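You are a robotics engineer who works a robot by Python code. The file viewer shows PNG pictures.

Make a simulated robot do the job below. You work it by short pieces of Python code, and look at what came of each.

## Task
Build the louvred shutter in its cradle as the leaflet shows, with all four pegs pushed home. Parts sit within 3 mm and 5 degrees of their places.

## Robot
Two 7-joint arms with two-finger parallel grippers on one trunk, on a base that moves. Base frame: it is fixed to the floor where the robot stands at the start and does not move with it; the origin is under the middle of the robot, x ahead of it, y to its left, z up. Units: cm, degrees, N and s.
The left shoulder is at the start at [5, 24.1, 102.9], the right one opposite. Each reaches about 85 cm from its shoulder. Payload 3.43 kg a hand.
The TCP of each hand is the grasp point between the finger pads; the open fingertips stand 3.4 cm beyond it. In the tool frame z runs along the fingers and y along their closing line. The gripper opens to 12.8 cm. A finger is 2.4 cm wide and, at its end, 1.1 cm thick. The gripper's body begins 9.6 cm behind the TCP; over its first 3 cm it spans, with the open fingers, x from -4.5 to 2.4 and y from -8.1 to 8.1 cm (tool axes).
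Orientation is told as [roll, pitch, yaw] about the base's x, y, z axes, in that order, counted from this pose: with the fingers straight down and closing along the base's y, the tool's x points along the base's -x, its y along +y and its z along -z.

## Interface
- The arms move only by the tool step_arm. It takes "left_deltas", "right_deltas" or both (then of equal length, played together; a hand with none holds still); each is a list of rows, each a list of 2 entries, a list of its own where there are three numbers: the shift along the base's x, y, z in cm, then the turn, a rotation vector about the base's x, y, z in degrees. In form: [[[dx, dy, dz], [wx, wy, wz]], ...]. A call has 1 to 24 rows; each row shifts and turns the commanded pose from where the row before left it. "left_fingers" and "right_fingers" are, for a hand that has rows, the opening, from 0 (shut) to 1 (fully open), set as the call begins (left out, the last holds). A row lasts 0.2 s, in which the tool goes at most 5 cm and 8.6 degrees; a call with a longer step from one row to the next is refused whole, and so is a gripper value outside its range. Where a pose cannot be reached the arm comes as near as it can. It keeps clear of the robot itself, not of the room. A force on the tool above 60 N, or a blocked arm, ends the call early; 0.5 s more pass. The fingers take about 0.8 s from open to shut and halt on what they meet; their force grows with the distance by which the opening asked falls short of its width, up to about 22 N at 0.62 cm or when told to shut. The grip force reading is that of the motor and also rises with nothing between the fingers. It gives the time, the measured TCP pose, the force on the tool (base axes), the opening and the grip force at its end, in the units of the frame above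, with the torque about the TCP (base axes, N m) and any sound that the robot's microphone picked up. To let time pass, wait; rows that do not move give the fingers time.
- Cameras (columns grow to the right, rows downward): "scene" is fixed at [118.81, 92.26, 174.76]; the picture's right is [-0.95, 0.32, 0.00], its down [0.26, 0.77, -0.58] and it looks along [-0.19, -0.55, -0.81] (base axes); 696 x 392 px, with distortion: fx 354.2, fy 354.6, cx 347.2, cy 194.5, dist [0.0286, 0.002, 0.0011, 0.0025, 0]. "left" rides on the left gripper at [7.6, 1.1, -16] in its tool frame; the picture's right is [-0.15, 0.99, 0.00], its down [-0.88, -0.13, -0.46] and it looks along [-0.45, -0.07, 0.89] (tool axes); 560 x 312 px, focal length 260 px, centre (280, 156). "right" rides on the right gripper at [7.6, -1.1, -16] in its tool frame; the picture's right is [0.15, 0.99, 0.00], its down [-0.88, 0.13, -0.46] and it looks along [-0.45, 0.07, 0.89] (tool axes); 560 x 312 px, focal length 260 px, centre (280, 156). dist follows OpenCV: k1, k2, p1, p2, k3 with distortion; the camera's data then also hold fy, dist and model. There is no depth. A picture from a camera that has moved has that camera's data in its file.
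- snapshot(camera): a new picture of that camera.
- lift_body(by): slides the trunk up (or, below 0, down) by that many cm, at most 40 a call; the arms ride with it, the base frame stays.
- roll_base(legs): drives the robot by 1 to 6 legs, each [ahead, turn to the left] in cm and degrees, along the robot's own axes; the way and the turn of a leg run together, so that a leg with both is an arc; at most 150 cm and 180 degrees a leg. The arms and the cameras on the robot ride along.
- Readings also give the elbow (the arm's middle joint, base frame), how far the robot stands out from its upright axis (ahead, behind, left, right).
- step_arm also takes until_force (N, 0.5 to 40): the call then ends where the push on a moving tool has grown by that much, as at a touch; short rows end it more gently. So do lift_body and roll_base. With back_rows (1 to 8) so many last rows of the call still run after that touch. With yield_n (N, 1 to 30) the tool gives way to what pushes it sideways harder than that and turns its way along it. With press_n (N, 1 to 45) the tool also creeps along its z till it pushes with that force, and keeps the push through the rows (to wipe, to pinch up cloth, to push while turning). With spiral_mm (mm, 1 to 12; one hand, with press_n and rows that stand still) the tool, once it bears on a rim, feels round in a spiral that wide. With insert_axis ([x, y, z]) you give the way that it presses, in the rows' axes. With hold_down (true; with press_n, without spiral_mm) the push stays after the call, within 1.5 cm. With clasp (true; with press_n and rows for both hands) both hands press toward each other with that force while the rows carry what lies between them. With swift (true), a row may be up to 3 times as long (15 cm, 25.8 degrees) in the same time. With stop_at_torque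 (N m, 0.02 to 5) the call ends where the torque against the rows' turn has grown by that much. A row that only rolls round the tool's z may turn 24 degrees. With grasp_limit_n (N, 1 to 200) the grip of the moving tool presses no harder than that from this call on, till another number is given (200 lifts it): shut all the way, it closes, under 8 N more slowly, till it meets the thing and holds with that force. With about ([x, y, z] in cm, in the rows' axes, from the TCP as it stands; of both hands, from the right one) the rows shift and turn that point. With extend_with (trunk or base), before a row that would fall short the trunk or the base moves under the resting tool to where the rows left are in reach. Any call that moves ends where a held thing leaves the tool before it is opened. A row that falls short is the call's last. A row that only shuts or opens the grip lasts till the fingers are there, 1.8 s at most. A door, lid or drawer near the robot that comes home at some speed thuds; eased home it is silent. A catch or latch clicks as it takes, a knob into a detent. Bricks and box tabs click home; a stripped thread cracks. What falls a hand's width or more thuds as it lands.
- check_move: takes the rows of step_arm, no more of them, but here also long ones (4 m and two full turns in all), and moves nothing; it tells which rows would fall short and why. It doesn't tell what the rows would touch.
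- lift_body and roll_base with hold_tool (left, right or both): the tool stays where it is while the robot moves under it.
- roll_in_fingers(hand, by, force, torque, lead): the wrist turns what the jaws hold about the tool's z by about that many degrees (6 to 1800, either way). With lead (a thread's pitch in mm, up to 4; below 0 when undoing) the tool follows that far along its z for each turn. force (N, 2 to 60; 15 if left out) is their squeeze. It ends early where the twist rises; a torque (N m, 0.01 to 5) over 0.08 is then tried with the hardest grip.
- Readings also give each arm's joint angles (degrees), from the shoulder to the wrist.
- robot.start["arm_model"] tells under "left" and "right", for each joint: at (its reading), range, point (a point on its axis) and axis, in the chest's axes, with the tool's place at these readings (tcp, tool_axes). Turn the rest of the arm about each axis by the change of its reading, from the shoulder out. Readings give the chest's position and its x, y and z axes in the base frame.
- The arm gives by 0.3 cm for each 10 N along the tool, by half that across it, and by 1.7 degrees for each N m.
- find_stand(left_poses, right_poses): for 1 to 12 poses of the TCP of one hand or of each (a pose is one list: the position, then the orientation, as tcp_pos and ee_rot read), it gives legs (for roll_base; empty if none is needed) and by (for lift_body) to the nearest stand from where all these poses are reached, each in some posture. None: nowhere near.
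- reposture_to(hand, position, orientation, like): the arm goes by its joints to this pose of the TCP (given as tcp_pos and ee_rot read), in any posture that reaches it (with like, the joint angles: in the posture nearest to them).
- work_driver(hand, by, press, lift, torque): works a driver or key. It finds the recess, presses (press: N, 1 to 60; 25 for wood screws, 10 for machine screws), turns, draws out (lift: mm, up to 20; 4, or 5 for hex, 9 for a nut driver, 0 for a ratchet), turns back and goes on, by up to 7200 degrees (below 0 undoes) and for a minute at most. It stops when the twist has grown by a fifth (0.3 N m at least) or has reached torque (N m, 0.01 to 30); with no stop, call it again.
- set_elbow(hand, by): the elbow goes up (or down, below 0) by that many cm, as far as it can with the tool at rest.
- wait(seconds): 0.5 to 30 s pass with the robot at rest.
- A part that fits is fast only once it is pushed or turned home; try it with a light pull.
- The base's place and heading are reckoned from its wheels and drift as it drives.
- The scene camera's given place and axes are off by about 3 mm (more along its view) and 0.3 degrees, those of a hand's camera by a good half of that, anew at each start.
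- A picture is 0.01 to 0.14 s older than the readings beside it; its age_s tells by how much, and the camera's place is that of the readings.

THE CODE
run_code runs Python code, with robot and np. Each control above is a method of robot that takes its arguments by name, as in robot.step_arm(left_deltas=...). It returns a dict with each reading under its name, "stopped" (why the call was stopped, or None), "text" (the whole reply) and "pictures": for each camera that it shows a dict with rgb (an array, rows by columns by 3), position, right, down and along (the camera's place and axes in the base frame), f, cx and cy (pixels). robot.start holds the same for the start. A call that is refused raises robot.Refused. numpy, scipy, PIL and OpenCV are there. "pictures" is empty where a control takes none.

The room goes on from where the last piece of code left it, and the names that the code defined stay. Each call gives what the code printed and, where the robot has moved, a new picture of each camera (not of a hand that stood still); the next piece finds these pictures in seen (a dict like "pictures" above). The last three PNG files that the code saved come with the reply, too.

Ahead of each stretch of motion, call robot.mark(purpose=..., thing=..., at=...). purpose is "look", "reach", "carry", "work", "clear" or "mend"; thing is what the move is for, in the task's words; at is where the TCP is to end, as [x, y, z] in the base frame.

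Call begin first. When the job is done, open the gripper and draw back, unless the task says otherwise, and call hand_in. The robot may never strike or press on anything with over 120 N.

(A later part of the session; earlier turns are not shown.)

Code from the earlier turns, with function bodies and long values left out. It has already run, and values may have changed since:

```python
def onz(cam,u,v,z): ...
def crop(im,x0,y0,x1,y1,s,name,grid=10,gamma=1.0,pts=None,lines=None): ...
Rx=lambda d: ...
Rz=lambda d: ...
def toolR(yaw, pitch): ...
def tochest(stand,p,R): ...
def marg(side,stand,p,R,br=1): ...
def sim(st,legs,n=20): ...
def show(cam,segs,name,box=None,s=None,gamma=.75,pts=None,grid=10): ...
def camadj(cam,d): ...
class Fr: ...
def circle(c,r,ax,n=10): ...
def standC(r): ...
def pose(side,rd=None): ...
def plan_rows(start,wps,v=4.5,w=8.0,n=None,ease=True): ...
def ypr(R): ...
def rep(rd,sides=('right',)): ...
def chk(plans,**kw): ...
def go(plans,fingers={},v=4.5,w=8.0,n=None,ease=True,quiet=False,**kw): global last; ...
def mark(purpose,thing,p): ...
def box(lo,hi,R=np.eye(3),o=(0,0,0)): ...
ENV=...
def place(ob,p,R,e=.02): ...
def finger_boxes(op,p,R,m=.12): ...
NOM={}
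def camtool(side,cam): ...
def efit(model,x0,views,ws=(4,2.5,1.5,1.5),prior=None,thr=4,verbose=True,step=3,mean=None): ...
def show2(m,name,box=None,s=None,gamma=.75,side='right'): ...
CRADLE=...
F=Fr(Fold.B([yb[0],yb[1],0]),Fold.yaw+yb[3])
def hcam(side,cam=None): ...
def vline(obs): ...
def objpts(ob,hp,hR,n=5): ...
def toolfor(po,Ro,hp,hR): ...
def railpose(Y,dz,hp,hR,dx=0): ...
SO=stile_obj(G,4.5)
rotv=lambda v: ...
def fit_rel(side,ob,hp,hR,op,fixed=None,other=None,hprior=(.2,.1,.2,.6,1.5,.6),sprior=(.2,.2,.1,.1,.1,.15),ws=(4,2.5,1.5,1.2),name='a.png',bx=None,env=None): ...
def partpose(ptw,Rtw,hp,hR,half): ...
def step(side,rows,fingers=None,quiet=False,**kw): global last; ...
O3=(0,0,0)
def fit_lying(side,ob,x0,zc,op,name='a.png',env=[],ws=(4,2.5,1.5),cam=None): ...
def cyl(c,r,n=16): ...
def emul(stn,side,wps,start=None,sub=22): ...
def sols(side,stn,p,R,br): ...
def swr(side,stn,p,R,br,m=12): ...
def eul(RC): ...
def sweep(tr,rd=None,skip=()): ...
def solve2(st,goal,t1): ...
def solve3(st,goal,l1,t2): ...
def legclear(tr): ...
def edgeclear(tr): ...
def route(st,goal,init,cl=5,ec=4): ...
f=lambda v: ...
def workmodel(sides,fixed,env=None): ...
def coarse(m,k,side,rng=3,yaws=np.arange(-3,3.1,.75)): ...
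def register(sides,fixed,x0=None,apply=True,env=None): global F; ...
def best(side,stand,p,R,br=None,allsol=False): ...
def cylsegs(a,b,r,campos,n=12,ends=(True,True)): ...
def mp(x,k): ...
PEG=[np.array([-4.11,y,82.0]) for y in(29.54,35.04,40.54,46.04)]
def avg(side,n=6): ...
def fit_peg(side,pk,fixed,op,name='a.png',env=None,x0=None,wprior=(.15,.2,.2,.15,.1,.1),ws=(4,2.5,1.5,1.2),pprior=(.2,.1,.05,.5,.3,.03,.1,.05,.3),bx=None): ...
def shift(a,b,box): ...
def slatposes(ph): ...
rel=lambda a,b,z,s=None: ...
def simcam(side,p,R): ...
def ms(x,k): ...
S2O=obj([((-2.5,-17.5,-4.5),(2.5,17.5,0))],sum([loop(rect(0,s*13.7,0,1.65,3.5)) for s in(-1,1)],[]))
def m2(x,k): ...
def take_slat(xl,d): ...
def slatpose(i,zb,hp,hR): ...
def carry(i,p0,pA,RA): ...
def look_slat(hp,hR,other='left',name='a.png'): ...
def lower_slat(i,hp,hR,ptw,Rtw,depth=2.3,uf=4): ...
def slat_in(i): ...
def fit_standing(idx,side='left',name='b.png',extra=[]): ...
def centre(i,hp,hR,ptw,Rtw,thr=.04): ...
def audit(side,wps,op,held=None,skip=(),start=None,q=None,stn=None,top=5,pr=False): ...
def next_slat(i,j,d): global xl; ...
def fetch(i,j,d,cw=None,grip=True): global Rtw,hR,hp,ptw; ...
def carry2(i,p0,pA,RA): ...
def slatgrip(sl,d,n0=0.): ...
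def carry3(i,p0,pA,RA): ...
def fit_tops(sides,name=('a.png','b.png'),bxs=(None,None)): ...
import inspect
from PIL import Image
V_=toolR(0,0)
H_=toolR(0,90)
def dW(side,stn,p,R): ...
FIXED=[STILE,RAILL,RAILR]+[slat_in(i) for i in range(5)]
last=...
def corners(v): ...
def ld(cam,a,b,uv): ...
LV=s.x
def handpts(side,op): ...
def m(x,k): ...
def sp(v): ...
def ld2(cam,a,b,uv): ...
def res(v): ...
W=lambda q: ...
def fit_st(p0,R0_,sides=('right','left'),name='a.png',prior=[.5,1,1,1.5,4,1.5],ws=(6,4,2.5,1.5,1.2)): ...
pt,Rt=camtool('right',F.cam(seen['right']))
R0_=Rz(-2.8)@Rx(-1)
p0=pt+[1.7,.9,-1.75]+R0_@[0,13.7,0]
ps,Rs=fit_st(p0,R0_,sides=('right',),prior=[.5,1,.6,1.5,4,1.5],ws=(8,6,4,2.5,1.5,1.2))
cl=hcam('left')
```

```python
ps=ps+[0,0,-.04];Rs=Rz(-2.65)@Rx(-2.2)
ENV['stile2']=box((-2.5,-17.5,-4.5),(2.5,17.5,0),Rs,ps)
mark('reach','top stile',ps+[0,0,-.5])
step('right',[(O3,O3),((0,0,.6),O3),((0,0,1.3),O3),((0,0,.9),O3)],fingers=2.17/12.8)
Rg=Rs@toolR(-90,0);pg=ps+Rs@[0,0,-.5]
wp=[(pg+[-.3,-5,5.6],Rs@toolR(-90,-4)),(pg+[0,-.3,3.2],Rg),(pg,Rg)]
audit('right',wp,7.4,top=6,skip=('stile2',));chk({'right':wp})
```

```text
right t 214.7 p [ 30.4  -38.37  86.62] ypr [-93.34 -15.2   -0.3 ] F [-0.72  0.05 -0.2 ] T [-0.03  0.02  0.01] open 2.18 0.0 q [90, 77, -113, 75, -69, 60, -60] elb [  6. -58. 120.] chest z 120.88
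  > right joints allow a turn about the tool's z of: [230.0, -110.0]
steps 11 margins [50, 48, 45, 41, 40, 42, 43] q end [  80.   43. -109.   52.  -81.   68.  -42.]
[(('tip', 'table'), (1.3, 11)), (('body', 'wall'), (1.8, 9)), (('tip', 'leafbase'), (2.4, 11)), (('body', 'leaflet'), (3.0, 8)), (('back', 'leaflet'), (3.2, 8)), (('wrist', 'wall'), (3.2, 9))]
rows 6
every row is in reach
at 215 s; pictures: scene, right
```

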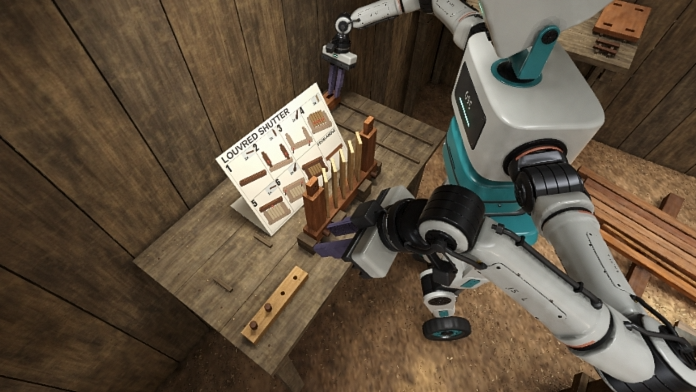

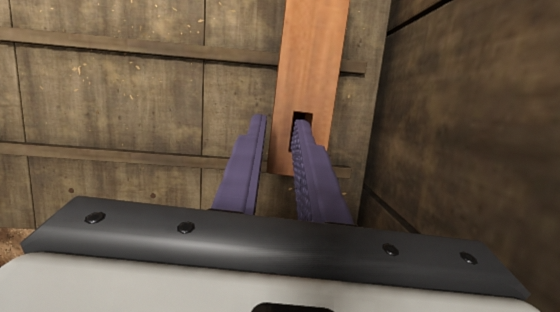

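```python
avg('right',4)
ps2,Rs2=fit_st(ps,Rs,sides=('right',),prior=[.5,.5,.1,1.5,.3,.2])
if np.linalg.norm(ps2-ps)<.8:
    ps,Rs=ps2,Rs2
    Rg=Rs@toolR(-90,0);pg=ps+Rs@[0,0,-.5]
    wp=[(pg+[-.3,-5,5.6],Rs@toolR(-90,-4)),(pg+[0,-.3,3.2],Rg),(pg,Rg)]
    go({'right':wp},{'right':7.4/12.8},v=2.4,w=5)
    avg('right',4);pt,Rt=camtool('right',F.cam(seen['right']))
    show2((hcam('right'),place(S2O,ps,Rs)[0],place(S2O,ps,Rs)[1]+finger_boxes(7.4,pt,Rt)),'b.png',side='right')
```

```text
n,medres [(319, 0.21)]
[ 0.3  -0.07  0.05  0.21 -0.44 -0.55] [0.01 0.02 0.03 0.06 0.25 0.11]
centre [ 32.99 -23.98  81.21] yaw,pitch,roll [-2.46 -2.61 -0.57] E [ 32.28 -41.65  77.51] far [33.78 -6.72 75.91]
finger in stile frame (-1.2, 1.4, 3.4) [ -0.49 -14.86   1.06]
finger in stile frame (1.2, 1.4, 3.4) [ -0.44 -12.58   1.79]
right t 217.0 p [ 33.03 -24.1   80.71] ypr [-92.34   2.6    0.7 ] F [ 0.64  0.01 -0.2 ] T [-0.04 -0.01 -0.04] open 7.42 0.1 q [82, 42, -114, 52, -78, 65, -43] elb [ 12. -40. 117.] chest z 120.88
  > right joints allow a turn about the tool's z of: [220.0, -130.0]
at 217 s; pictures: scene, right, a.png, b.png
```

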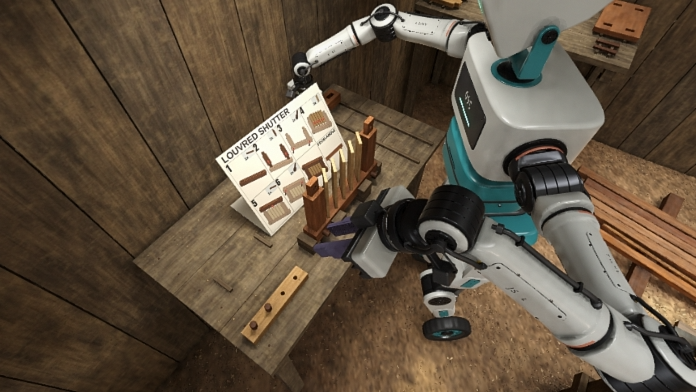

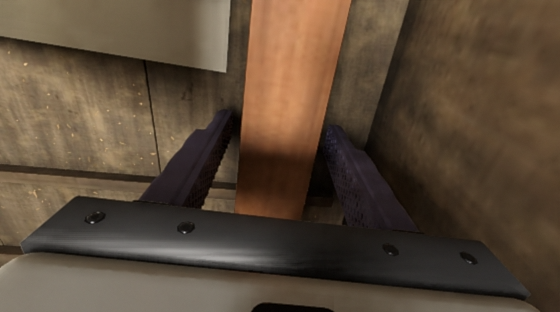

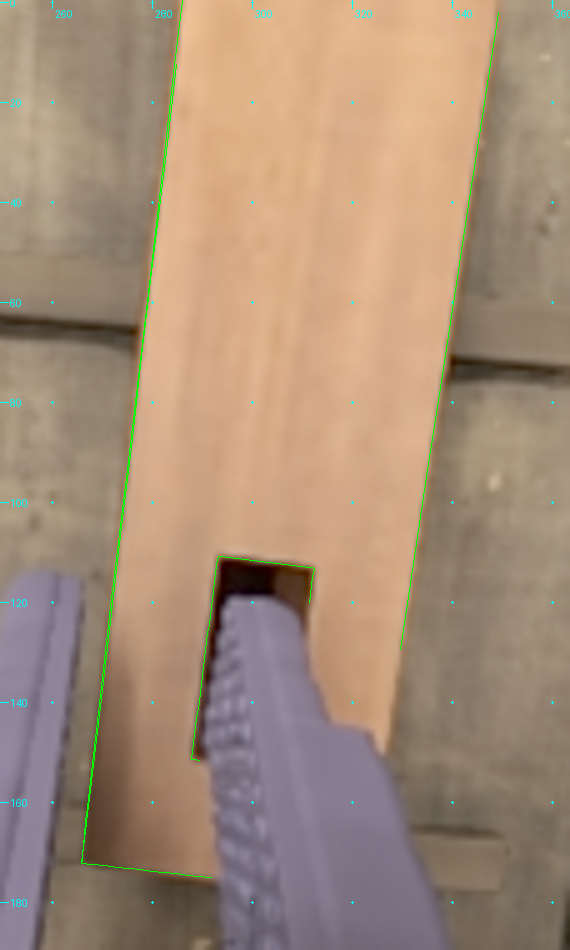

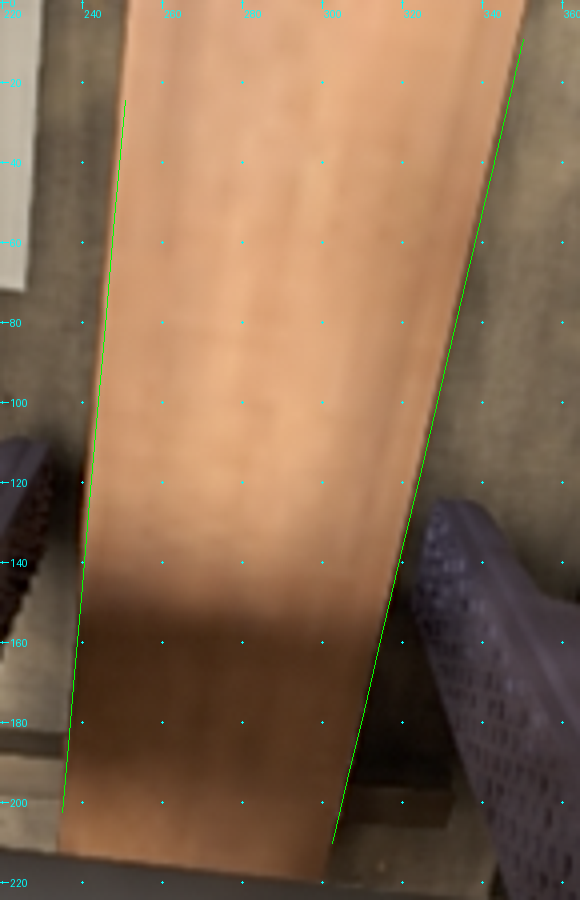

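```python
st=standC(last);Bp=(-56.5,-4,7,st[3])
for init in ([(-12,-80),(-16,50)],[(0,-70),(-26,0),(0,42)],[(-20,-60),(-10,0),(8,30)]):
    lg=route(st,Bp,init)
hpS=np.array([0,0,-.5]);hRS=toolR(-90,0).T
heldS=objpts(S2O,hpS,hRS,n=15)
# pose at the present stand that ends at (-7,-1,111), yaw 90 after the drive
pc,Rc=tochest(Bp,(-7,-1,111),toolR(90,0));pE=Rz(st[2])@pc+[st[0],st[1],st[3]];RE=Rz(st[2])@Rc;print(pE,ypr(RE))
p,R=pose('right')
wpS=[(p+[0,-.3,4],toolR(-92.4,1.5)),(np.array([32.5,-27,95]),toolR(-93,0)),(np.array([29.5,-28,108.5]),toolR(-100,0)),(np.array([19,-20,111.]),toolR(-160,0)),(pE,RE)]
audit('right',wpS,5,held=heldS,skip=('stile2','table','bat1','bat2','leafbase'),top=8);chk({'right':wpS})
for nm,(p,R) in {'w1':((-14,12,100),toolR(-20,85)),'w2':((-13,16,100),toolR(-30,85)),'w3':((-12,20,100),toolR(-40,85)),'w4':((-13,6,100),toolR(-10,85)),'w5':((-13,14,104),toolR(-25,72)),'L':((-11.4,13.7,101.9),H_),'R':((-11.4,-13.7,101.9),H_)}.items():
    print(nm,round(dW('left',Bp,p,R),1),swr('left',Bp,np.array(p),R,-1,m=4),round(marg('left',Bp,np.array(p),R)))
```

```text
[[-3.4, -131.4], [-27.5, 102.7]] [-56.51  -3.96   6.96] 5.2 4.0
[[-0.4, -79.1], [-26.2, -0.3], [-0.1, 50.7]] [-56.48  -3.96   6.96] 5.0 6.5
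[[-0.4, -79.1], [-26.2, -0.3], [-0.1, 50.7]] [-56.48  -3.96   6.96] 5.0 6.5
[  4.95   4.29 111.  ] [118.66  -0.     0.  ]
steps 51 margins [43, 41, 38, 35, 32, 29, 26, 22, 21, 20, 20, 20, 20, 20, 20, 21, 23, 26, 27, 27, 27, 27, 29, 32, 27, 23, 21] q end [ 115.   11. -102.   74.  -65.   91.  157.]
[(('body', 'wall'), (1.6, 2)), (('body', 'leaflet'), (2.3, 4)), (('held', 'gussR'), (3.0, 0)), (('wrist', 'wall'), (3.1, 4)), (('held', 'tenL'), (3.1, 48)), (('held', 'tenR'), (3.1, 35)), (('back', 'wall'), (3.3, 3)), (('wrist', 'leaflet'), (3.3, 0))]
rows 26
every row is in reach
w1 26.3 -20..110 [-23, -15, 0, 137, 44, -47, -53] 7
w2 29.2 -10..110 [-13, -3, 12, 130, 63, -57, -53] 14
w3 34.1 -20..90 [-5, 7, 19, 120, 80, -67, -58] 24
w4 28.3 -20..120 [-22, -6, -27, 132, -15, -29, -1] 12
w5 23.4 - 1
L 28.0 -20..120 [-22, -9, -17, 133, -14, -23, -2] 11
R 43.7 0..80 [36, -9, -88, 96, -53, -90, 76] 14
at 217 s; pictures: scene
```

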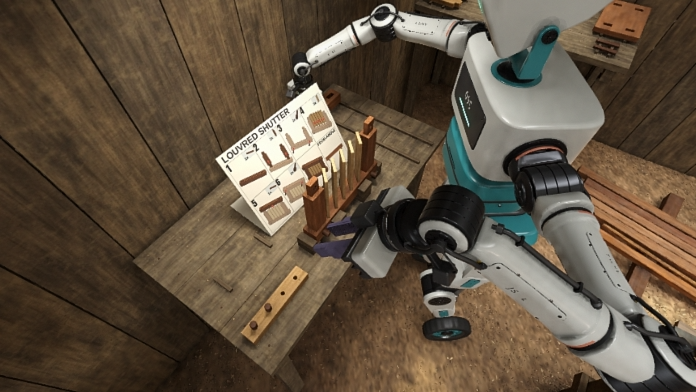

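```python
cs2=dict(F.cam(seen['scene']));cs2['position']=cs2['position']+LV[7:10]
for z in(70,80,90): print(z,[onz(cs2,u,v,z).round(0).tolist() for u,v in[(417,5),(500,35),(612,70)]])
pl,Rl=tochest(st,*pose('left'));pl0=Rz(Bp[2])@pl+[Bp[0],Bp[1],Bp[3]];Rl0=Rz(Bp[2])@Rl;print(pl0,ypr(Rl0))
def dn(start,wps,v=9,w=16):
    rows,Pn,Rn=plan_rows(start,wps,v=v,w=w,ease=False);return list(zip(Pn[1:],Rn[1:]))
seq=[(np.array([-5,40.5,95]),toolR(-5,5)),(np.array([-4.11,40.54,83.85]),V_),(np.array([-4.11,40.54,88.5]),V_),(np.array([-8,32,94]),toolR(-20,45)),(np.array([-13,16,100]),toolR(-30,85)),(np.array([-11.4,13.7,101.9]),H_),(np.array([-6.3,13.7,101.9]),H_),(np.array([-10,13.7,101.9]),H_),
 (np.array([-9,30,97]),toolR(0,45)),(np.array([-4.11,46,89]),V_),(np.array([-4.11,46,83.85]),V_),(np.array([-4.11,46,89]),V_),(np.array([-10,28,97]),toolR(-10,55)),(np.array([-12.5,5,101]),toolR(-10,85)),(np.array([-11.4,-13.7,101.9]),H_),(np.array([-6.3,-13.7,101.9]),H_)]
for B_ in [Bp,(-57.5,-4,6,st[3]),(-57.5,-6,6,st[3])]:
    print(B_,emul(B_,'left',seq), round(dW('right',B_,(0,0,103.3),toolR(90,0)),1),round(dW('left',B_,(-4.11,46,83.85),V_),1))
```

```text
70 [[44.0, -144.0, 70.0], [-7.0, -139.0, 70.0], [-62.0, -137.0, 70.0]]
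80 [[36.0, -125.0, 80.0], [-10.0, -121.0, 80.0], [-59.0, -119.0, 80.0]]
90 [[28.0, -106.0, 90.0], [-13.0, -102.0, 90.0], [-57.0, -101.0, 90.0]]
[-16.22  35.97 122.78] [-23.   40.1  -0.3]
(-56.5, -4, 7, 120.88) every row is in reach 56.1 58.0
(-57.5, -4, 6, 120.88) every row is in reach 57.4 58.5
(-57.5, -6, 6, 120.88) every row is in reach 58.4 59.4
at 217 s; pictures: scene
```

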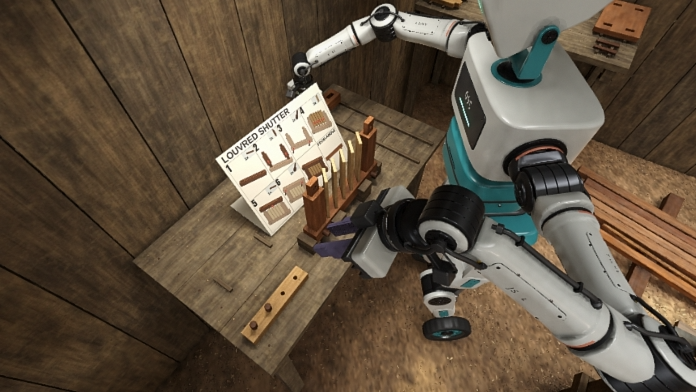

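```python
step('right',[(O3,O3)],fingers=0)
if 4.6<last['right_opening']<5.2:
    mark('carry','top stile',(0,0,103.36))
    go({'right':wpS[:2]},v=3,w=6)
    avg('right',4)
```

```text
right t 218.1 p [ 33.05 -24.1   80.73] ypr [-92.24   2.6    0.4 ] F [0.39 0.33 0.6 ] T [ 0.17  0.12 -0.03] open 4.99 22.4 q [82, 41, -114, 51, -78, 66, -43] elb [ 12. -40. 117.] chest z 120.88
  > right joints allow a turn about the tool's z of: [220.0, -130.0]
right t 219.9 p [ 32.59 -26.87  94.96] ypr [-92.84   0.3    0.3 ] F [ 0.31  0.39 -4.7 ] T [ 0.01 -0.01  0.  ] open 4.99 22.3 q [100, 54, -112, 68, -80, 79, -40] elb [ 11. -47. 124.] chest z 121.12
  > right joints allow a turn about the tool's z of: [210.0, -130.0]
at 220 s; pictures: scene, right
```

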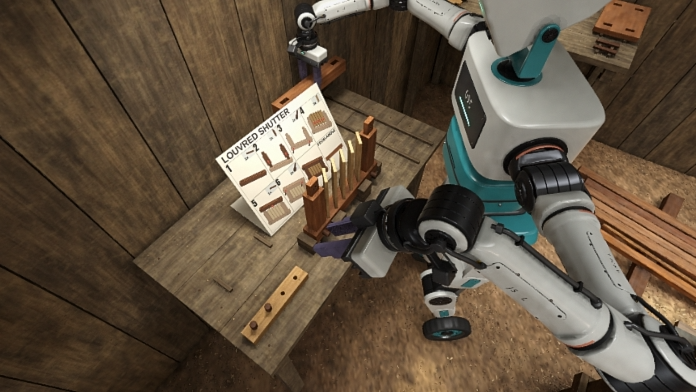

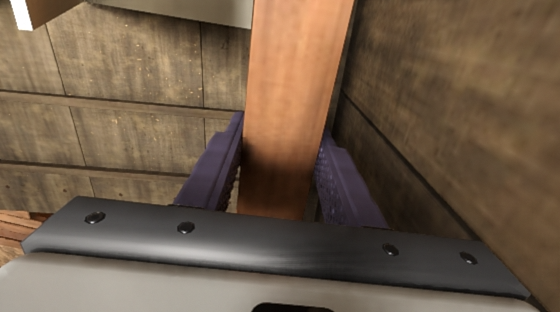

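```python
ENV.pop('stile2',None)
wp=[(np.array([30.5,-28,108.5]),toolR(-97,0)),(np.array([20,-20,112.]),toolR(-160,0)),(pE+[0,0,.6],RE)]
audit('right',wp,5,held=heldS,top=6);chk({'right':wp})
if audit.min>1.5: go({'right':wp},v=4,w=8)
for s in('left','right'): avg(s,6)
crop(seen['left']['rgb'],0,60,260,260,5,'a.png',gamma=.6,grid=20)
```

```text
steps 44 margins [33, 30, 27, 23, 21, 20, 20, 19, 19, 19, 19, 21, 23, 25, 26, 26, 26, 26, 28, 31, 31, 26, 22] q end [109.  12. -92.  73. -72.  97. 159.]
[(('body', 'wall'), (2.1, 0)), (('held', 'wall'), (2.8, 17)), (('wrist', 'wall'), (3.5, 0)), (('back', 'wall'), (3.8, 0)), (('held', 'tenL'), (3.8, 43)), (('held', 'tenR'), (4.1, 30))]
rows 22
every row is in reach
right t 225.5 p [  4.91   4.17 111.73] ypr [118.16  -0.3    0.2 ] F [ 0.08 -0.06 -4.6 ] T [-0.02  0.01  0.  ] open 4.99 21.8 q [123, 8, -114, 73, -54, 85, 153] elb [  4. -26. 137.] chest z 120.91
  > right joints allow a turn about the tool's z of: [30.0, -330.0]
at 226 s; pictures: scene, right, a.png
```

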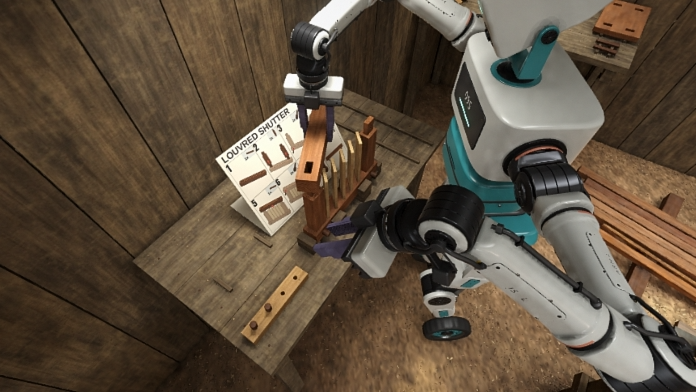

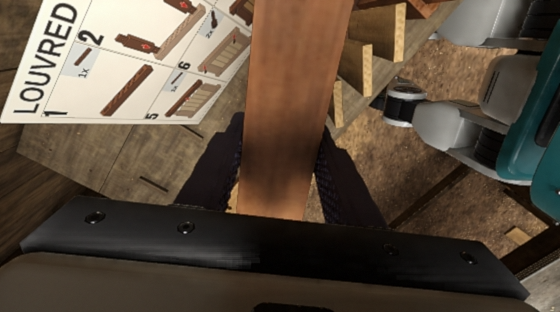

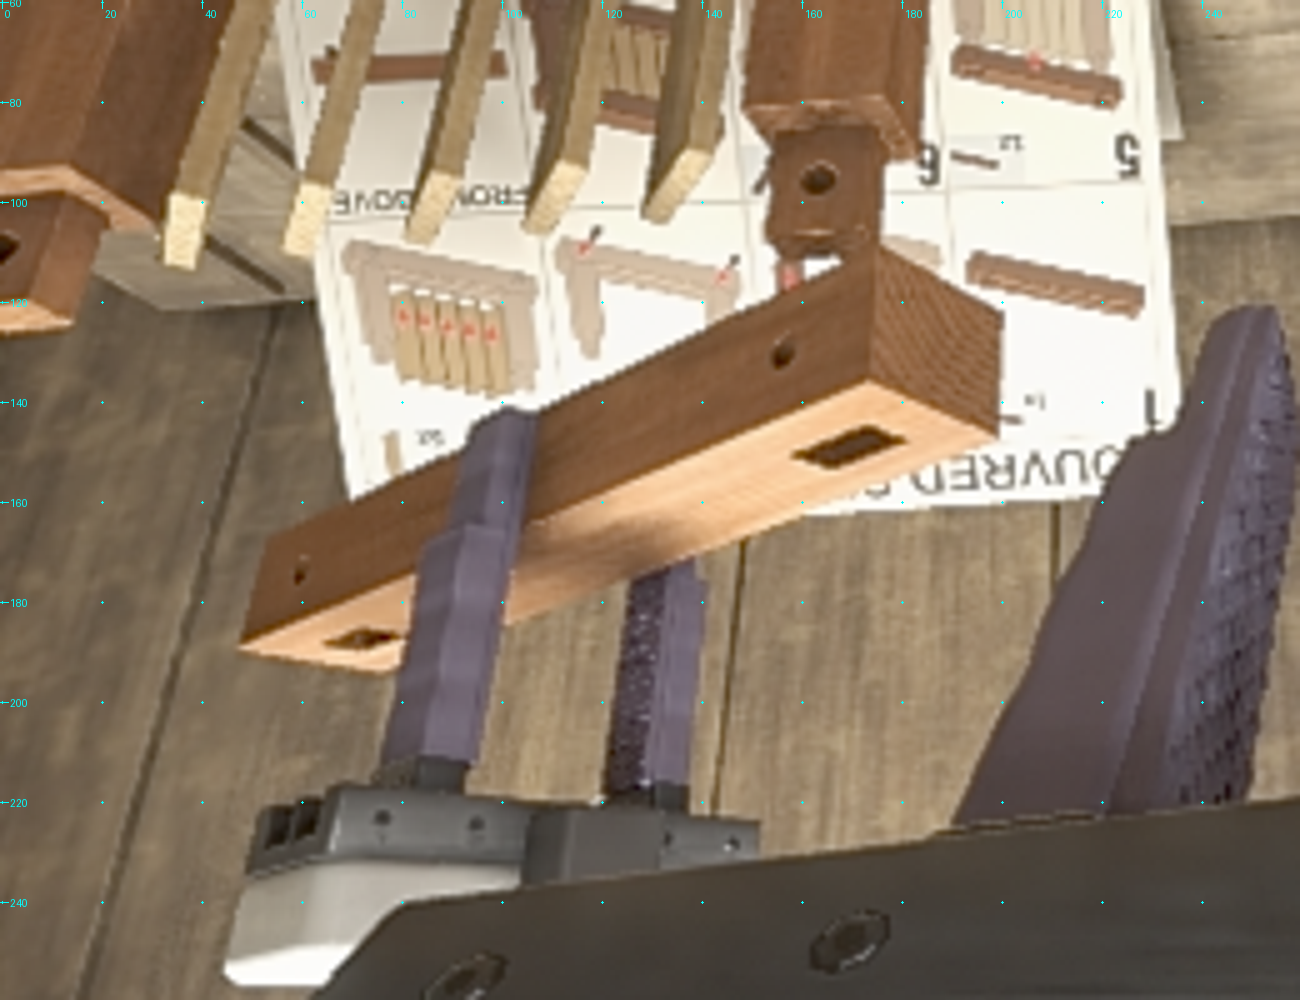

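```python
print(len(SO[0]),SO[1]); 
Mz=np.diag([1,1,-1.])
seg=SO[0]@Mz+[0,0,-4.5]
TSO=(np.r_[seg,S2O[0][12:]],S2O[1])
print(TSO[0].min((0,1)),TSO[0].max((0,1)))
hpS=np.array([0,0,-.5]);hRS=toolR(90,0).T
def fit_two(hp,hR,op=4.99,prior=(.3,.05,.3,.3,1.5,.3),cprior=(.25,.25,.25,.15,.15,.15),names='ab',ws=(5,3,2,1.5,1.2)):
    cR=hcam('right');cL=hcam('left');pt,Rt=camtool('right',F.cam(seen['right']));p2,R2_=camtool('left',F.cam(seen['left']))
    def m(x,k):
        s,b=place(TSO,pt+Rt@(hp+x[:3]),Rt@rotv(x[3:6])@hR);b=b+finger_boxes(op,pt,Rt,.2)
        if k==0: return cR,s,b
        return camadj(cL,x[6:12]),s,b+finger_boxes(last['left_opening'],p2,R2_)+[box((-4.5,-6.8,-14),(2.4,6.8,-9.6),Rt,pt)]
    x=efit(m,np.zeros(12),[dict(side='right'),dict(side='left')],prior=list(prior)+list(cprior),ws=ws,step=2);print(x,'\nsd',efit.sd)
    show2(m(x,1),'a.png',side='left');show2(m(x,0),'b.png',side='right')
    return hp+x[:3],rotv(x[3:6])@hR
hpS,hRS=fit_two(hpS,hRS)
st=standC(last);Bp=(-56.3,-3.7,7,st[3])
lg=route(st,Bp,[(0,-70),(-26,0),(0,42)],cl=6)
tr=sim(st[:3],lg);sweep(tr)
```

```text
80 [((np.float64(-2.5), np.float64(-17.5), -4.5), (np.float64(2.5), np.float64(17.5), 0))]
[ -2.5 -17.5  -4.5] [ 2.5 17.5  0. ]
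n,medres [(208, 0.28), (287, 0.12)]
[ 0.04  0.02 -0.14  0.18 -0.22  0.   -0.02  0.   -0.11  0.11  0.11  0.03] 
sd [0.2  0.   0.02 0.2  0.13 0.05 0.17 0.12 0.13 0.13 0.09 0.12]
[[-7.0, -89.5], [-21.8, 0.3], [-0.2, 60.5]] [-56.33  -3.65   6.96] 6.0 6.6
[(('right', 'tip', 'tenR'), (5.4, 56)), (('right', 'tip', 'st1'), (7.3, 0)), (('right', 'tip', 'st3'), (7.3, 59)), (('right', 'tip', 'st2'), (7.4, 60)), (('right', 'tip', 'st4'), (7.4, 57))]
leg clearance,Xmin,Xmax,Ymin,Ymax {'kneeR': (6.0, -58.0, -7.0, -52.0, -20.0), 'kneeL': (15.4, -36.0, -12.0, -29.0, 18.0), 'wheelRf': (9.8, -72.0, -18.0, -48.0, -23.0), 'wheelLf': (33.1, -53.0, -20.0, -12.0, 21.0), 'hipR': (14.4, -72.0, -23.0, -44.0, -18.0), 'hipL': (36.2, -57.0, -25.0, -11.0, 17.0), 'backL': (50.2, -86.0, -48.0, -26.0, 28.0), 'backR': (41.4, -88.0, -51.0, -51.0, 10.0)}
at 226 s; pictures: a.png, b.png
```

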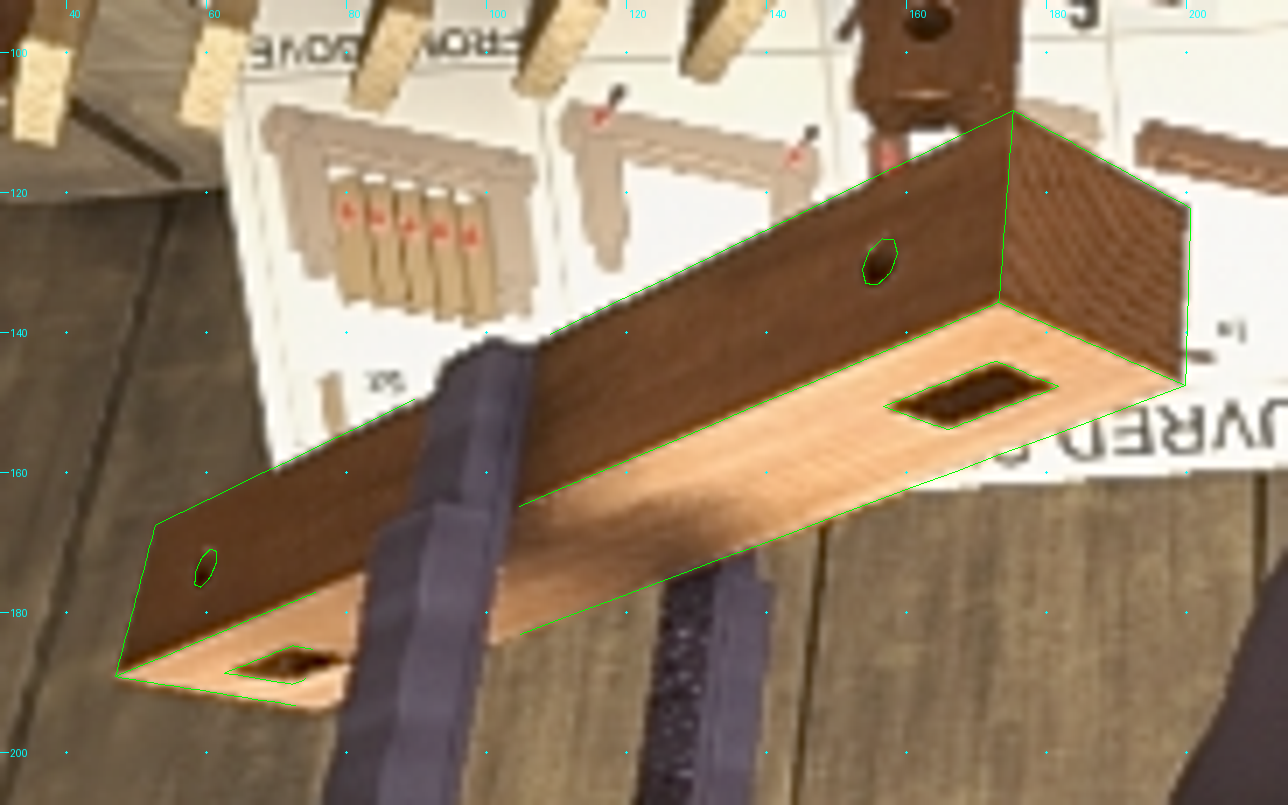

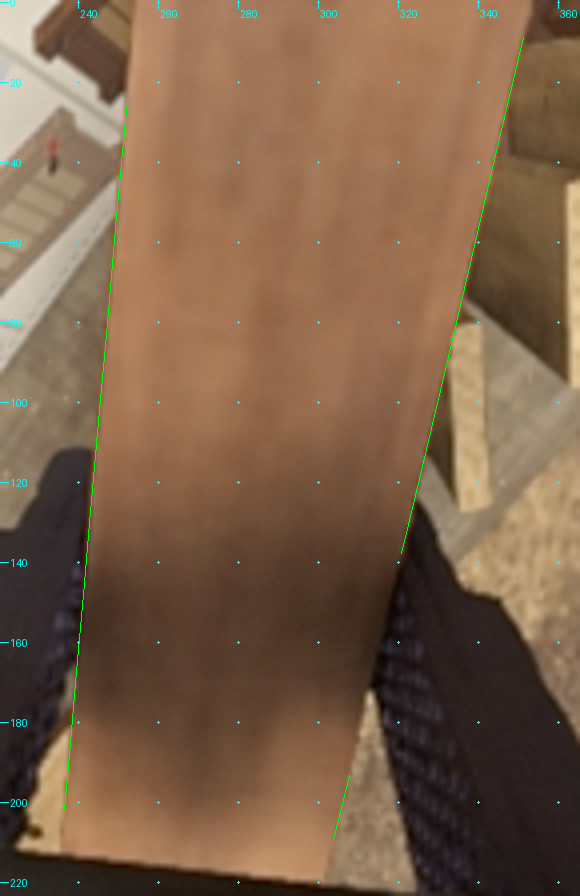

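```python
last=robot.roll_base(legs=[[-7.0,-89.5],[-21.8,0],[0,60.8]]);rep(last,('right','left'));print(standC(last))
for s in('left','right'): avg(s,6)
```

```text
right t 233.9 p [ -6.46  -0.62 111.62] ypr [89.86 -0.3   0.2 ] F [-0.71  0.55 -4.8 ] T [-0.04  0.01  0.01] open 4.99 22.2 q [123, 8, -114, 73, -54, 85, 153] elb [-22. -27. 137.] chest z 120.97
left t 233.9 p [-15.56  36.52 122.78] ypr [-22.64  40.2   -0.4 ] F [ 0.4  -0.95 -0.1 ] T [ 0.   -0.01 -0.04] open 3.49 0.0 q [168, 80, -135, 110, 112, -76, 0] elb [-55.  51. 127.] chest z 120.97
(np.float64(-55.93277985533543), np.float64(-3.546911152477444), np.float64(7.256979179026814), 120.97)
at 234 s; pictures: scene, right, left
```

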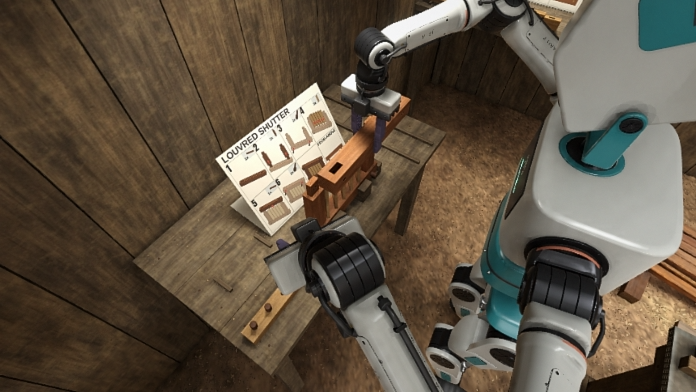

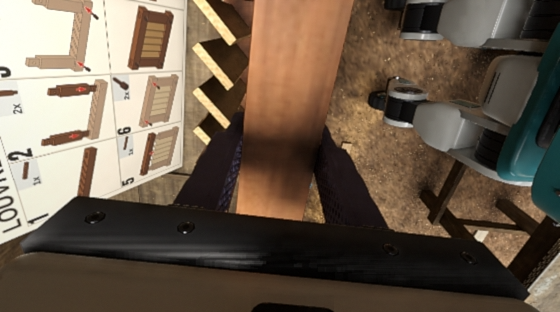

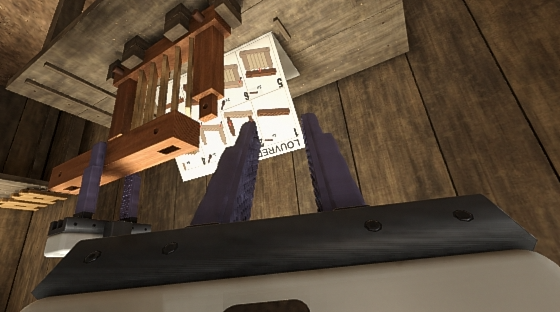

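```python
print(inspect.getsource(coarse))
def heldbox():
    pt,Rt=camtool('right',F.cam(seen['right']));return place(TSO,pt+Rt@hpS,Rt@hRS)[1]
x=register(['left'],FIXED,apply=False,env=CRADLE+heldbox())
```

```text
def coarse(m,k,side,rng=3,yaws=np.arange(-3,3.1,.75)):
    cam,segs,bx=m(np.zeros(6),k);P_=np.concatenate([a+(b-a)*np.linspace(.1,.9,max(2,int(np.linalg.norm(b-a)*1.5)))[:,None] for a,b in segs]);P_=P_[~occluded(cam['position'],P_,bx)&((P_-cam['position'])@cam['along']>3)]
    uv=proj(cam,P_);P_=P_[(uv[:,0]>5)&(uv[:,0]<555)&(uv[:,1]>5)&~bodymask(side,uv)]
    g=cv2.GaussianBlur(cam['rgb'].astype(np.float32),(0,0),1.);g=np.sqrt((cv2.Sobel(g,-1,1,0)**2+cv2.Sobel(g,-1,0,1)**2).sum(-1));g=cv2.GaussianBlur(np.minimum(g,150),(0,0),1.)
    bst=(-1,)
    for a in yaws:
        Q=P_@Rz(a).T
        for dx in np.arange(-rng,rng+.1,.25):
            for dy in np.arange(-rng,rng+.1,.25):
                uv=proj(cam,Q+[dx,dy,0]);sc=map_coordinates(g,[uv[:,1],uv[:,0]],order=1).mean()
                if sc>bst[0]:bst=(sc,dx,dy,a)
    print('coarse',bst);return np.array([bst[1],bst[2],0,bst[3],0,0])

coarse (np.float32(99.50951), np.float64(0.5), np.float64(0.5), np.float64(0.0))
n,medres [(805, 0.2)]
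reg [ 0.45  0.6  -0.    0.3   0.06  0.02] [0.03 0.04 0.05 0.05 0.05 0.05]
at 234 s; pictures: a.png
```

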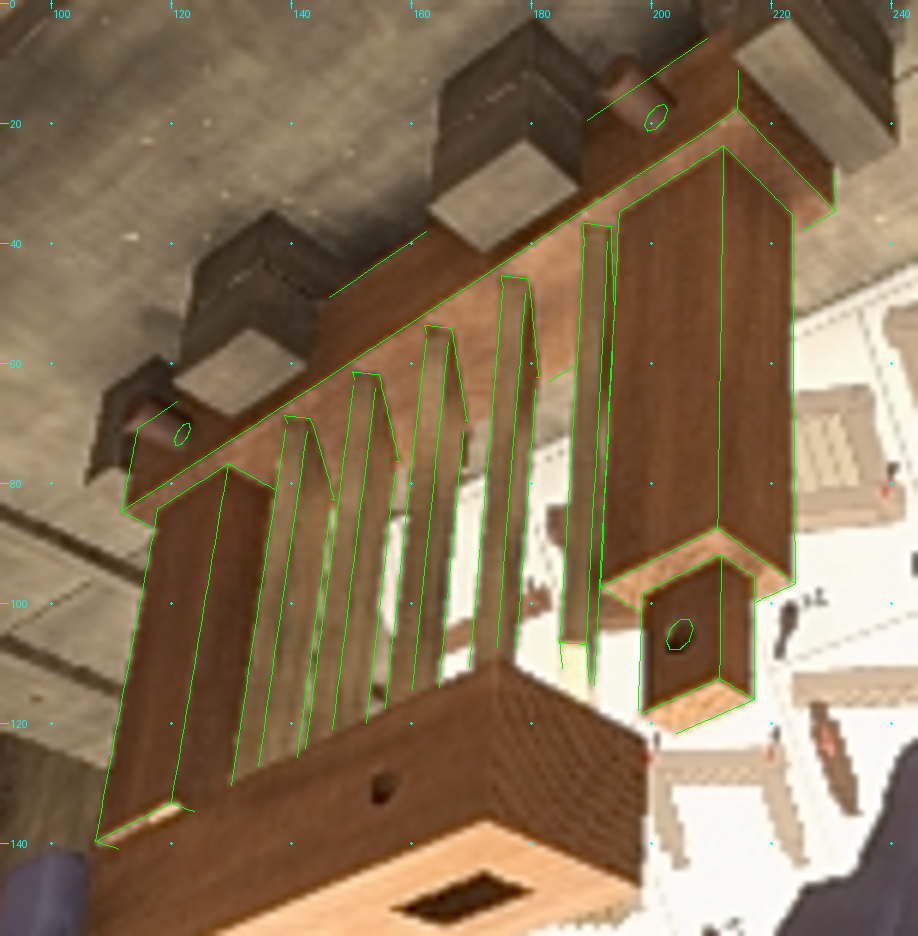

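```python
F=Fr(F.B([x[0],x[1],0]),F.yaw+x[3]);st=standC(last);print(st,pose('right')[0],ypr(pose('right')[1]))
m=workmodel(['right'],FIXED,CRADLE+heldbox())
x=efit(m,np.zeros(6),[dict(side='right')],prior=[1,1,.2,.5,.1,.1],ws=(5,3,2,1.5,1.2),step=2);print(x,efit.sd);show2(m(x,0),'a.png',side='right')
xR=x.copy()
print(PEG)
wp=[(np.array([-8,40,104.]),toolR(-10,18)),(np.array([-4.4,40.54,91.]),toolR(0,1)),(np.array([-4.11,40.54,86.6]),V_)]
audit('left',wp,3.5);chk({'left':wp})
```

```text
(np.float64(-56.40541830703036), np.float64(-3.854398334241944), np.float64(6.9560915300379875), 120.97) [ -6.92  -1.19 111.62] [89.56 -0.3   0.2 ]
n,medres [(301, 0.36)]
[-0.08  0.01  0.13  0.04 -0.05 -0.05] [0.02 0.02 0.05 0.06 0.07 0.07]
[array([-4.11, 29.54, 82.  ]), array([-4.11, 35.04, 82.  ]), array([-4.11, 40.54, 82.  ]), array([-4.11, 46.04, 82.  ])]
steps 21 margins [34, 35, 37, 35, 38, 39, 37, 39, 39, 38, 39, 40] q end [ 64.  40. -60.  59.  67. -90.   6.]
[(('tip', 'pegs'), (4.2, 21)), (('tip', 'table'), (7.2, 21)), (('fing', 'pegs'), (8.2, 21)), (('fing', 'table'), (11.2, 21)), (('body', 'pegs'), (17.2, 21))]
rows 10
every row is in reach
at 234 s; pictures: scene, a.png
```

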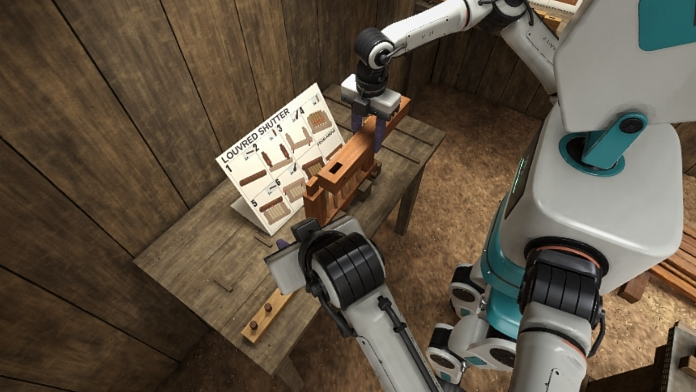

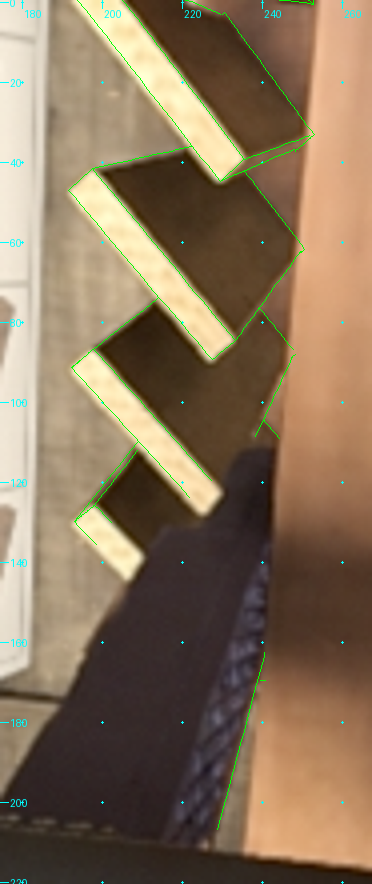

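```python
mark('reach','peg',(-4.11,40.54,83.85))
go({'left':wp})
avg('left',4);c=hcam('left')
show(c,[s for P_ in PEG[2:] for s in circle(P_,.85,2,16)],'a.png',box=[180,40,400,180],gamma=.7)
```

```text
left t 236.4 p [-4.19 40.63 86.56] ypr [-0.34 -0.1  -0.1 ] F [-0.11  0.34  0.8 ] T [0.   0.   0.03] open 3.49 0.1 q [94, 41, -121, 60, 108, -67, 7] elb [-32.  42. 122.] chest z 120.97
  > left joints allow a turn about the tool's z of: [180.0, -170.0]
at 236 s; pictures: scene, left, a.png
```

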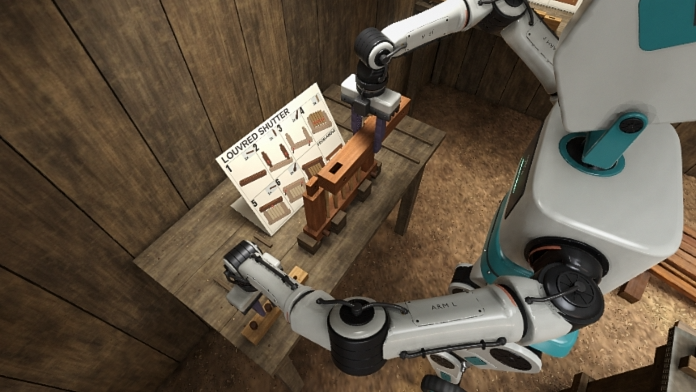

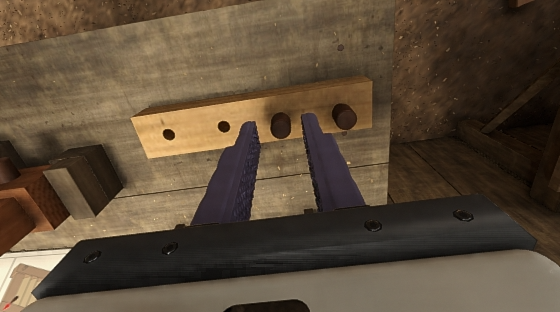

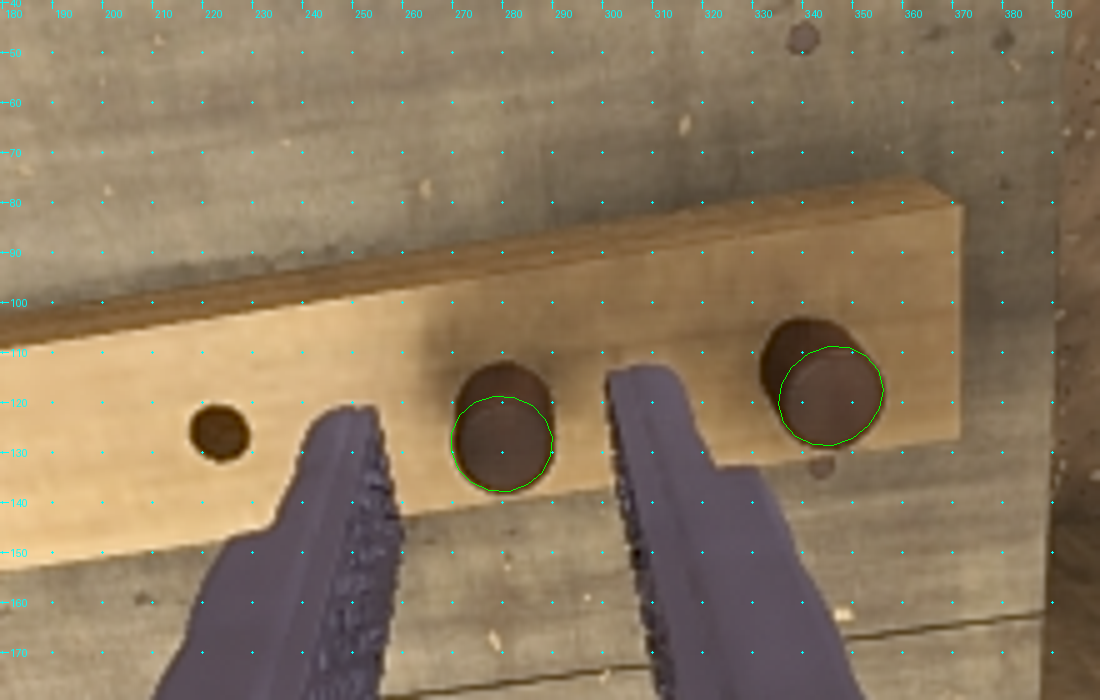

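```python
p,R=pose('left')
go({'left':[(np.array([-4.09,40.56,83.85]),V_)]},v=1.6,quiet=True)
step('left',[(O3,O3)],fingers=0)
def simview(p,R,zst=109.2):
    M=R@NOM['left'][1];c=dict(position=np.array(p)+R@NOM['left'][0],right=M[:,0],down=M[:,1],along=M[:,2],f=260,cx=280,cy=156,rgb=seen['left']['rgb']*.5)
    S=[];B=[]
    for o,a,Ra in FIXED+[(TSO,np.array([0,0,zst+.6]),np.eye(3))]:
        s,b=place(o,a,Ra);S.append(s);B+=b
    B+=finger_boxes(1.7,np.array(p),R)
    show2((c,np.concatenate(S),B),'t.png',side='left',box=[0,0,560,250],s=1);return Image.open('t.png').copy(),c['position']
I=Image.new('RGB',(1120,750))
cands=[((-13,16,100),toolR(-30,85)),((-12,20,100),toolR(-40,85)),((-12.5,19,102),toolR(-38,95)),((-13,8,101),toolR(-12,95)),((-13,17,101),toolR(-32,100)),((-12.5,19,104),toolR(-38,85))]
for i,(p,R) in enumerate(cands):
    im,cp=simview(p,R);I.paste(im,((i%2)*560,(i//2)*250));print(i,cp,round(marg('left',st,np.array(p),R)))
I.save('a.png')
import os;os.remove('t.png')
```

```text
left t 237.9 p [-4.15 40.65 83.79] ypr [0.16 0.1  0.1 ] F [-0.39  0.31 -0.2 ] T [-0.02 -0.04 -0.01] open 1.69 21.9 q [90, 39, -120, 57, 108, -64, 7] elb [-32.  42. 119.] chest z 120.97
  > left joints allow a turn about the tool's z of: [180.0, -170.0]
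0 [-26.83  25.25  93.82] 13
1 [-24.01  31.51  93.82] 24
2 [-23.86  29.27  93.03] 24
3 [-27.71  12.25  92.03] 15
4 [-24.66  25.58  90.74] 23
5 [-24.9   30.09  97.82] 16
at 238 s; pictures: scene, left, a.png
```

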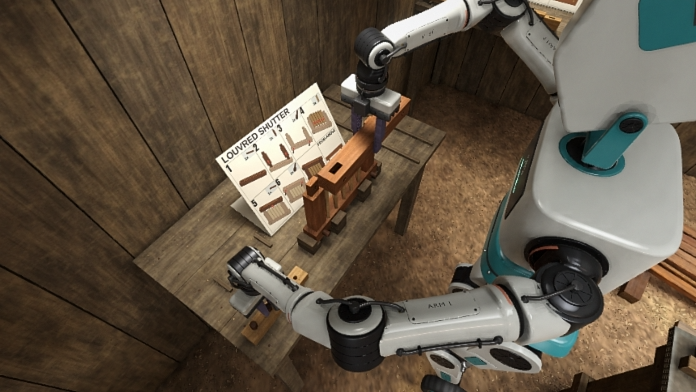

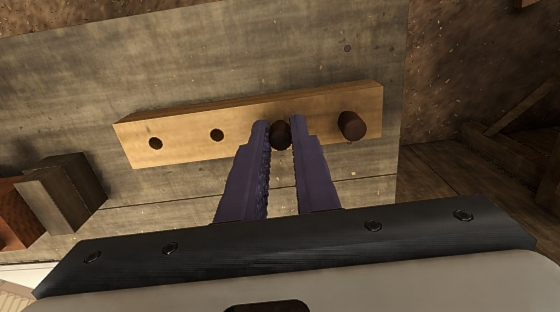

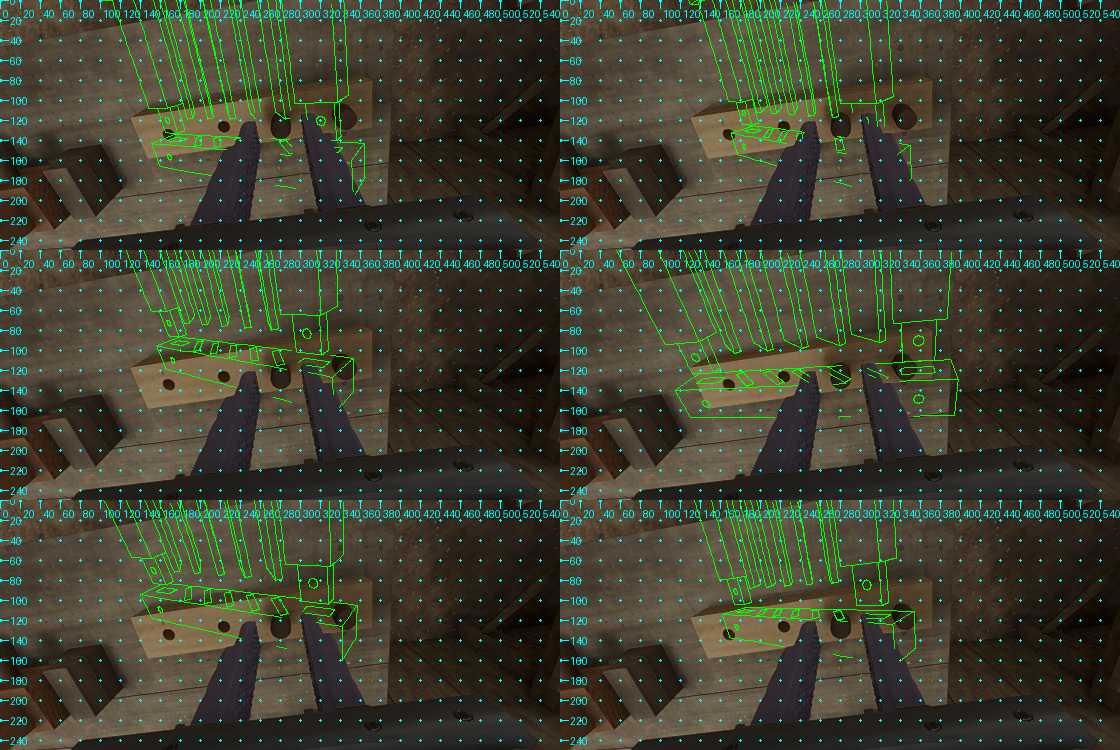

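```python
p,R=pose('left')
WATCH=(np.array([-12.5,17.5,101.8]),toolR(-32,100))
wl=[(p+[0,0,4.4],V_),(np.array([-6.5,37,92.5]),toolR(-10,22)),(np.array([-10,28,98]),toolR(-28,65)),WATCH]
pH,RH=toolfor(np.array([0,0,109.36])+xR[:3],Rz(xR[3]),hpS,hRS);print(pH,ypr(RH))
wr=[(np.array([-1.5,-.2,110.9]),RH),(pH,RH)]
heldP=np.array([[0,0,z,.6] for z in (4,6,7.5)])
audit('left',wl,1.7,held=heldP,skip=('pegs','table'));audit('right',wr,5,held=heldS);chk({'left':wl,'right':wr})
```

```text
[ -0.06   0.05 108.86] [90.04 -0.22  0.18]
steps 30 margins [42, 41, 44, 44, 49, 41, 35, 31, 27, 25, 23, 21, 20, 21, 22, 23] q end [-16.  22.  -0. 121. 108. -27. -81.]
[(('held', 'railL'), (3.3, 26)), (('held', 'tenL'), (4.3, 27)), (('held', 'st0'), (5.4, 30)), (('tip', 'railL'), (7.0, 29)), (('tip', 'tenL'), (7.9, 30))]
steps 6 margins [21, 26, 25, 24] q end [ 113.    1. -113.   51.  -58.   89.  141.]
[(('held', 'tenL'), (1.9, 6)), (('held', 'tenR'), (2.0, 6)), (('held', 'st0'), (3.8, 6)), (('held', 'st1'), (3.8, 6)), (('held', 'st4'), (3.8, 6))]
rows 16
every row is in reach
at 238 s; pictures: scene
```

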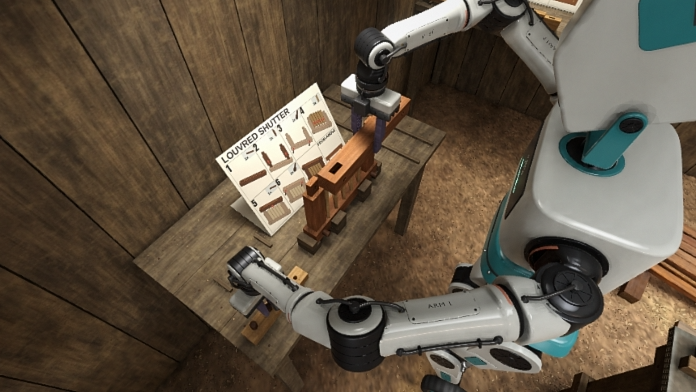

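```python
mark('carry','peg',(-6.3,13.7,101.6))
step('left',[((0,0,1.2),O3),((0,0,1.9),O3),((0,0,1.2),O3)],quiet=True)
mark('carry','top stile',(0,0,103.3))
go({'left':wl[1:],'right':wr})
for s in('left','right'): avg(s,8)
crop(seen['left']['rgb'],110,20,380,190,5,'a.png',gamma=.55,grid=20)
```

```text
left t 243.2 p [-12.39  17.55 101.76] ypr [ 147.36   80.1  -179.3 ] F [ 0.24 -0.19  0.2 ] T [-0.01 -0.02  0.01] open 1.69 21.7 q [-16, 30, -4, 122, -61, 20, 92] elb [-62.  35.  94.] chest z 120.94
right t 243.2 p [ -0.09   0.15 108.99] ypr [89.86 -0.1  -0.1 ] F [ 0.42  0.69 -4.3 ] T [ 0.02 -0.    0.  ] open 4.99 22.2 q [114, 0, -115, 50, -56, 88, 141] elb [-20. -22. 133.] chest z 120.94
  > left joints allow a turn about the tool's z of: [270.0, -190.0]
  > right joints allow a turn about the tool's z of: [30.0, -310.0]
at 243 s; pictures: scene, right, left, a.png
```

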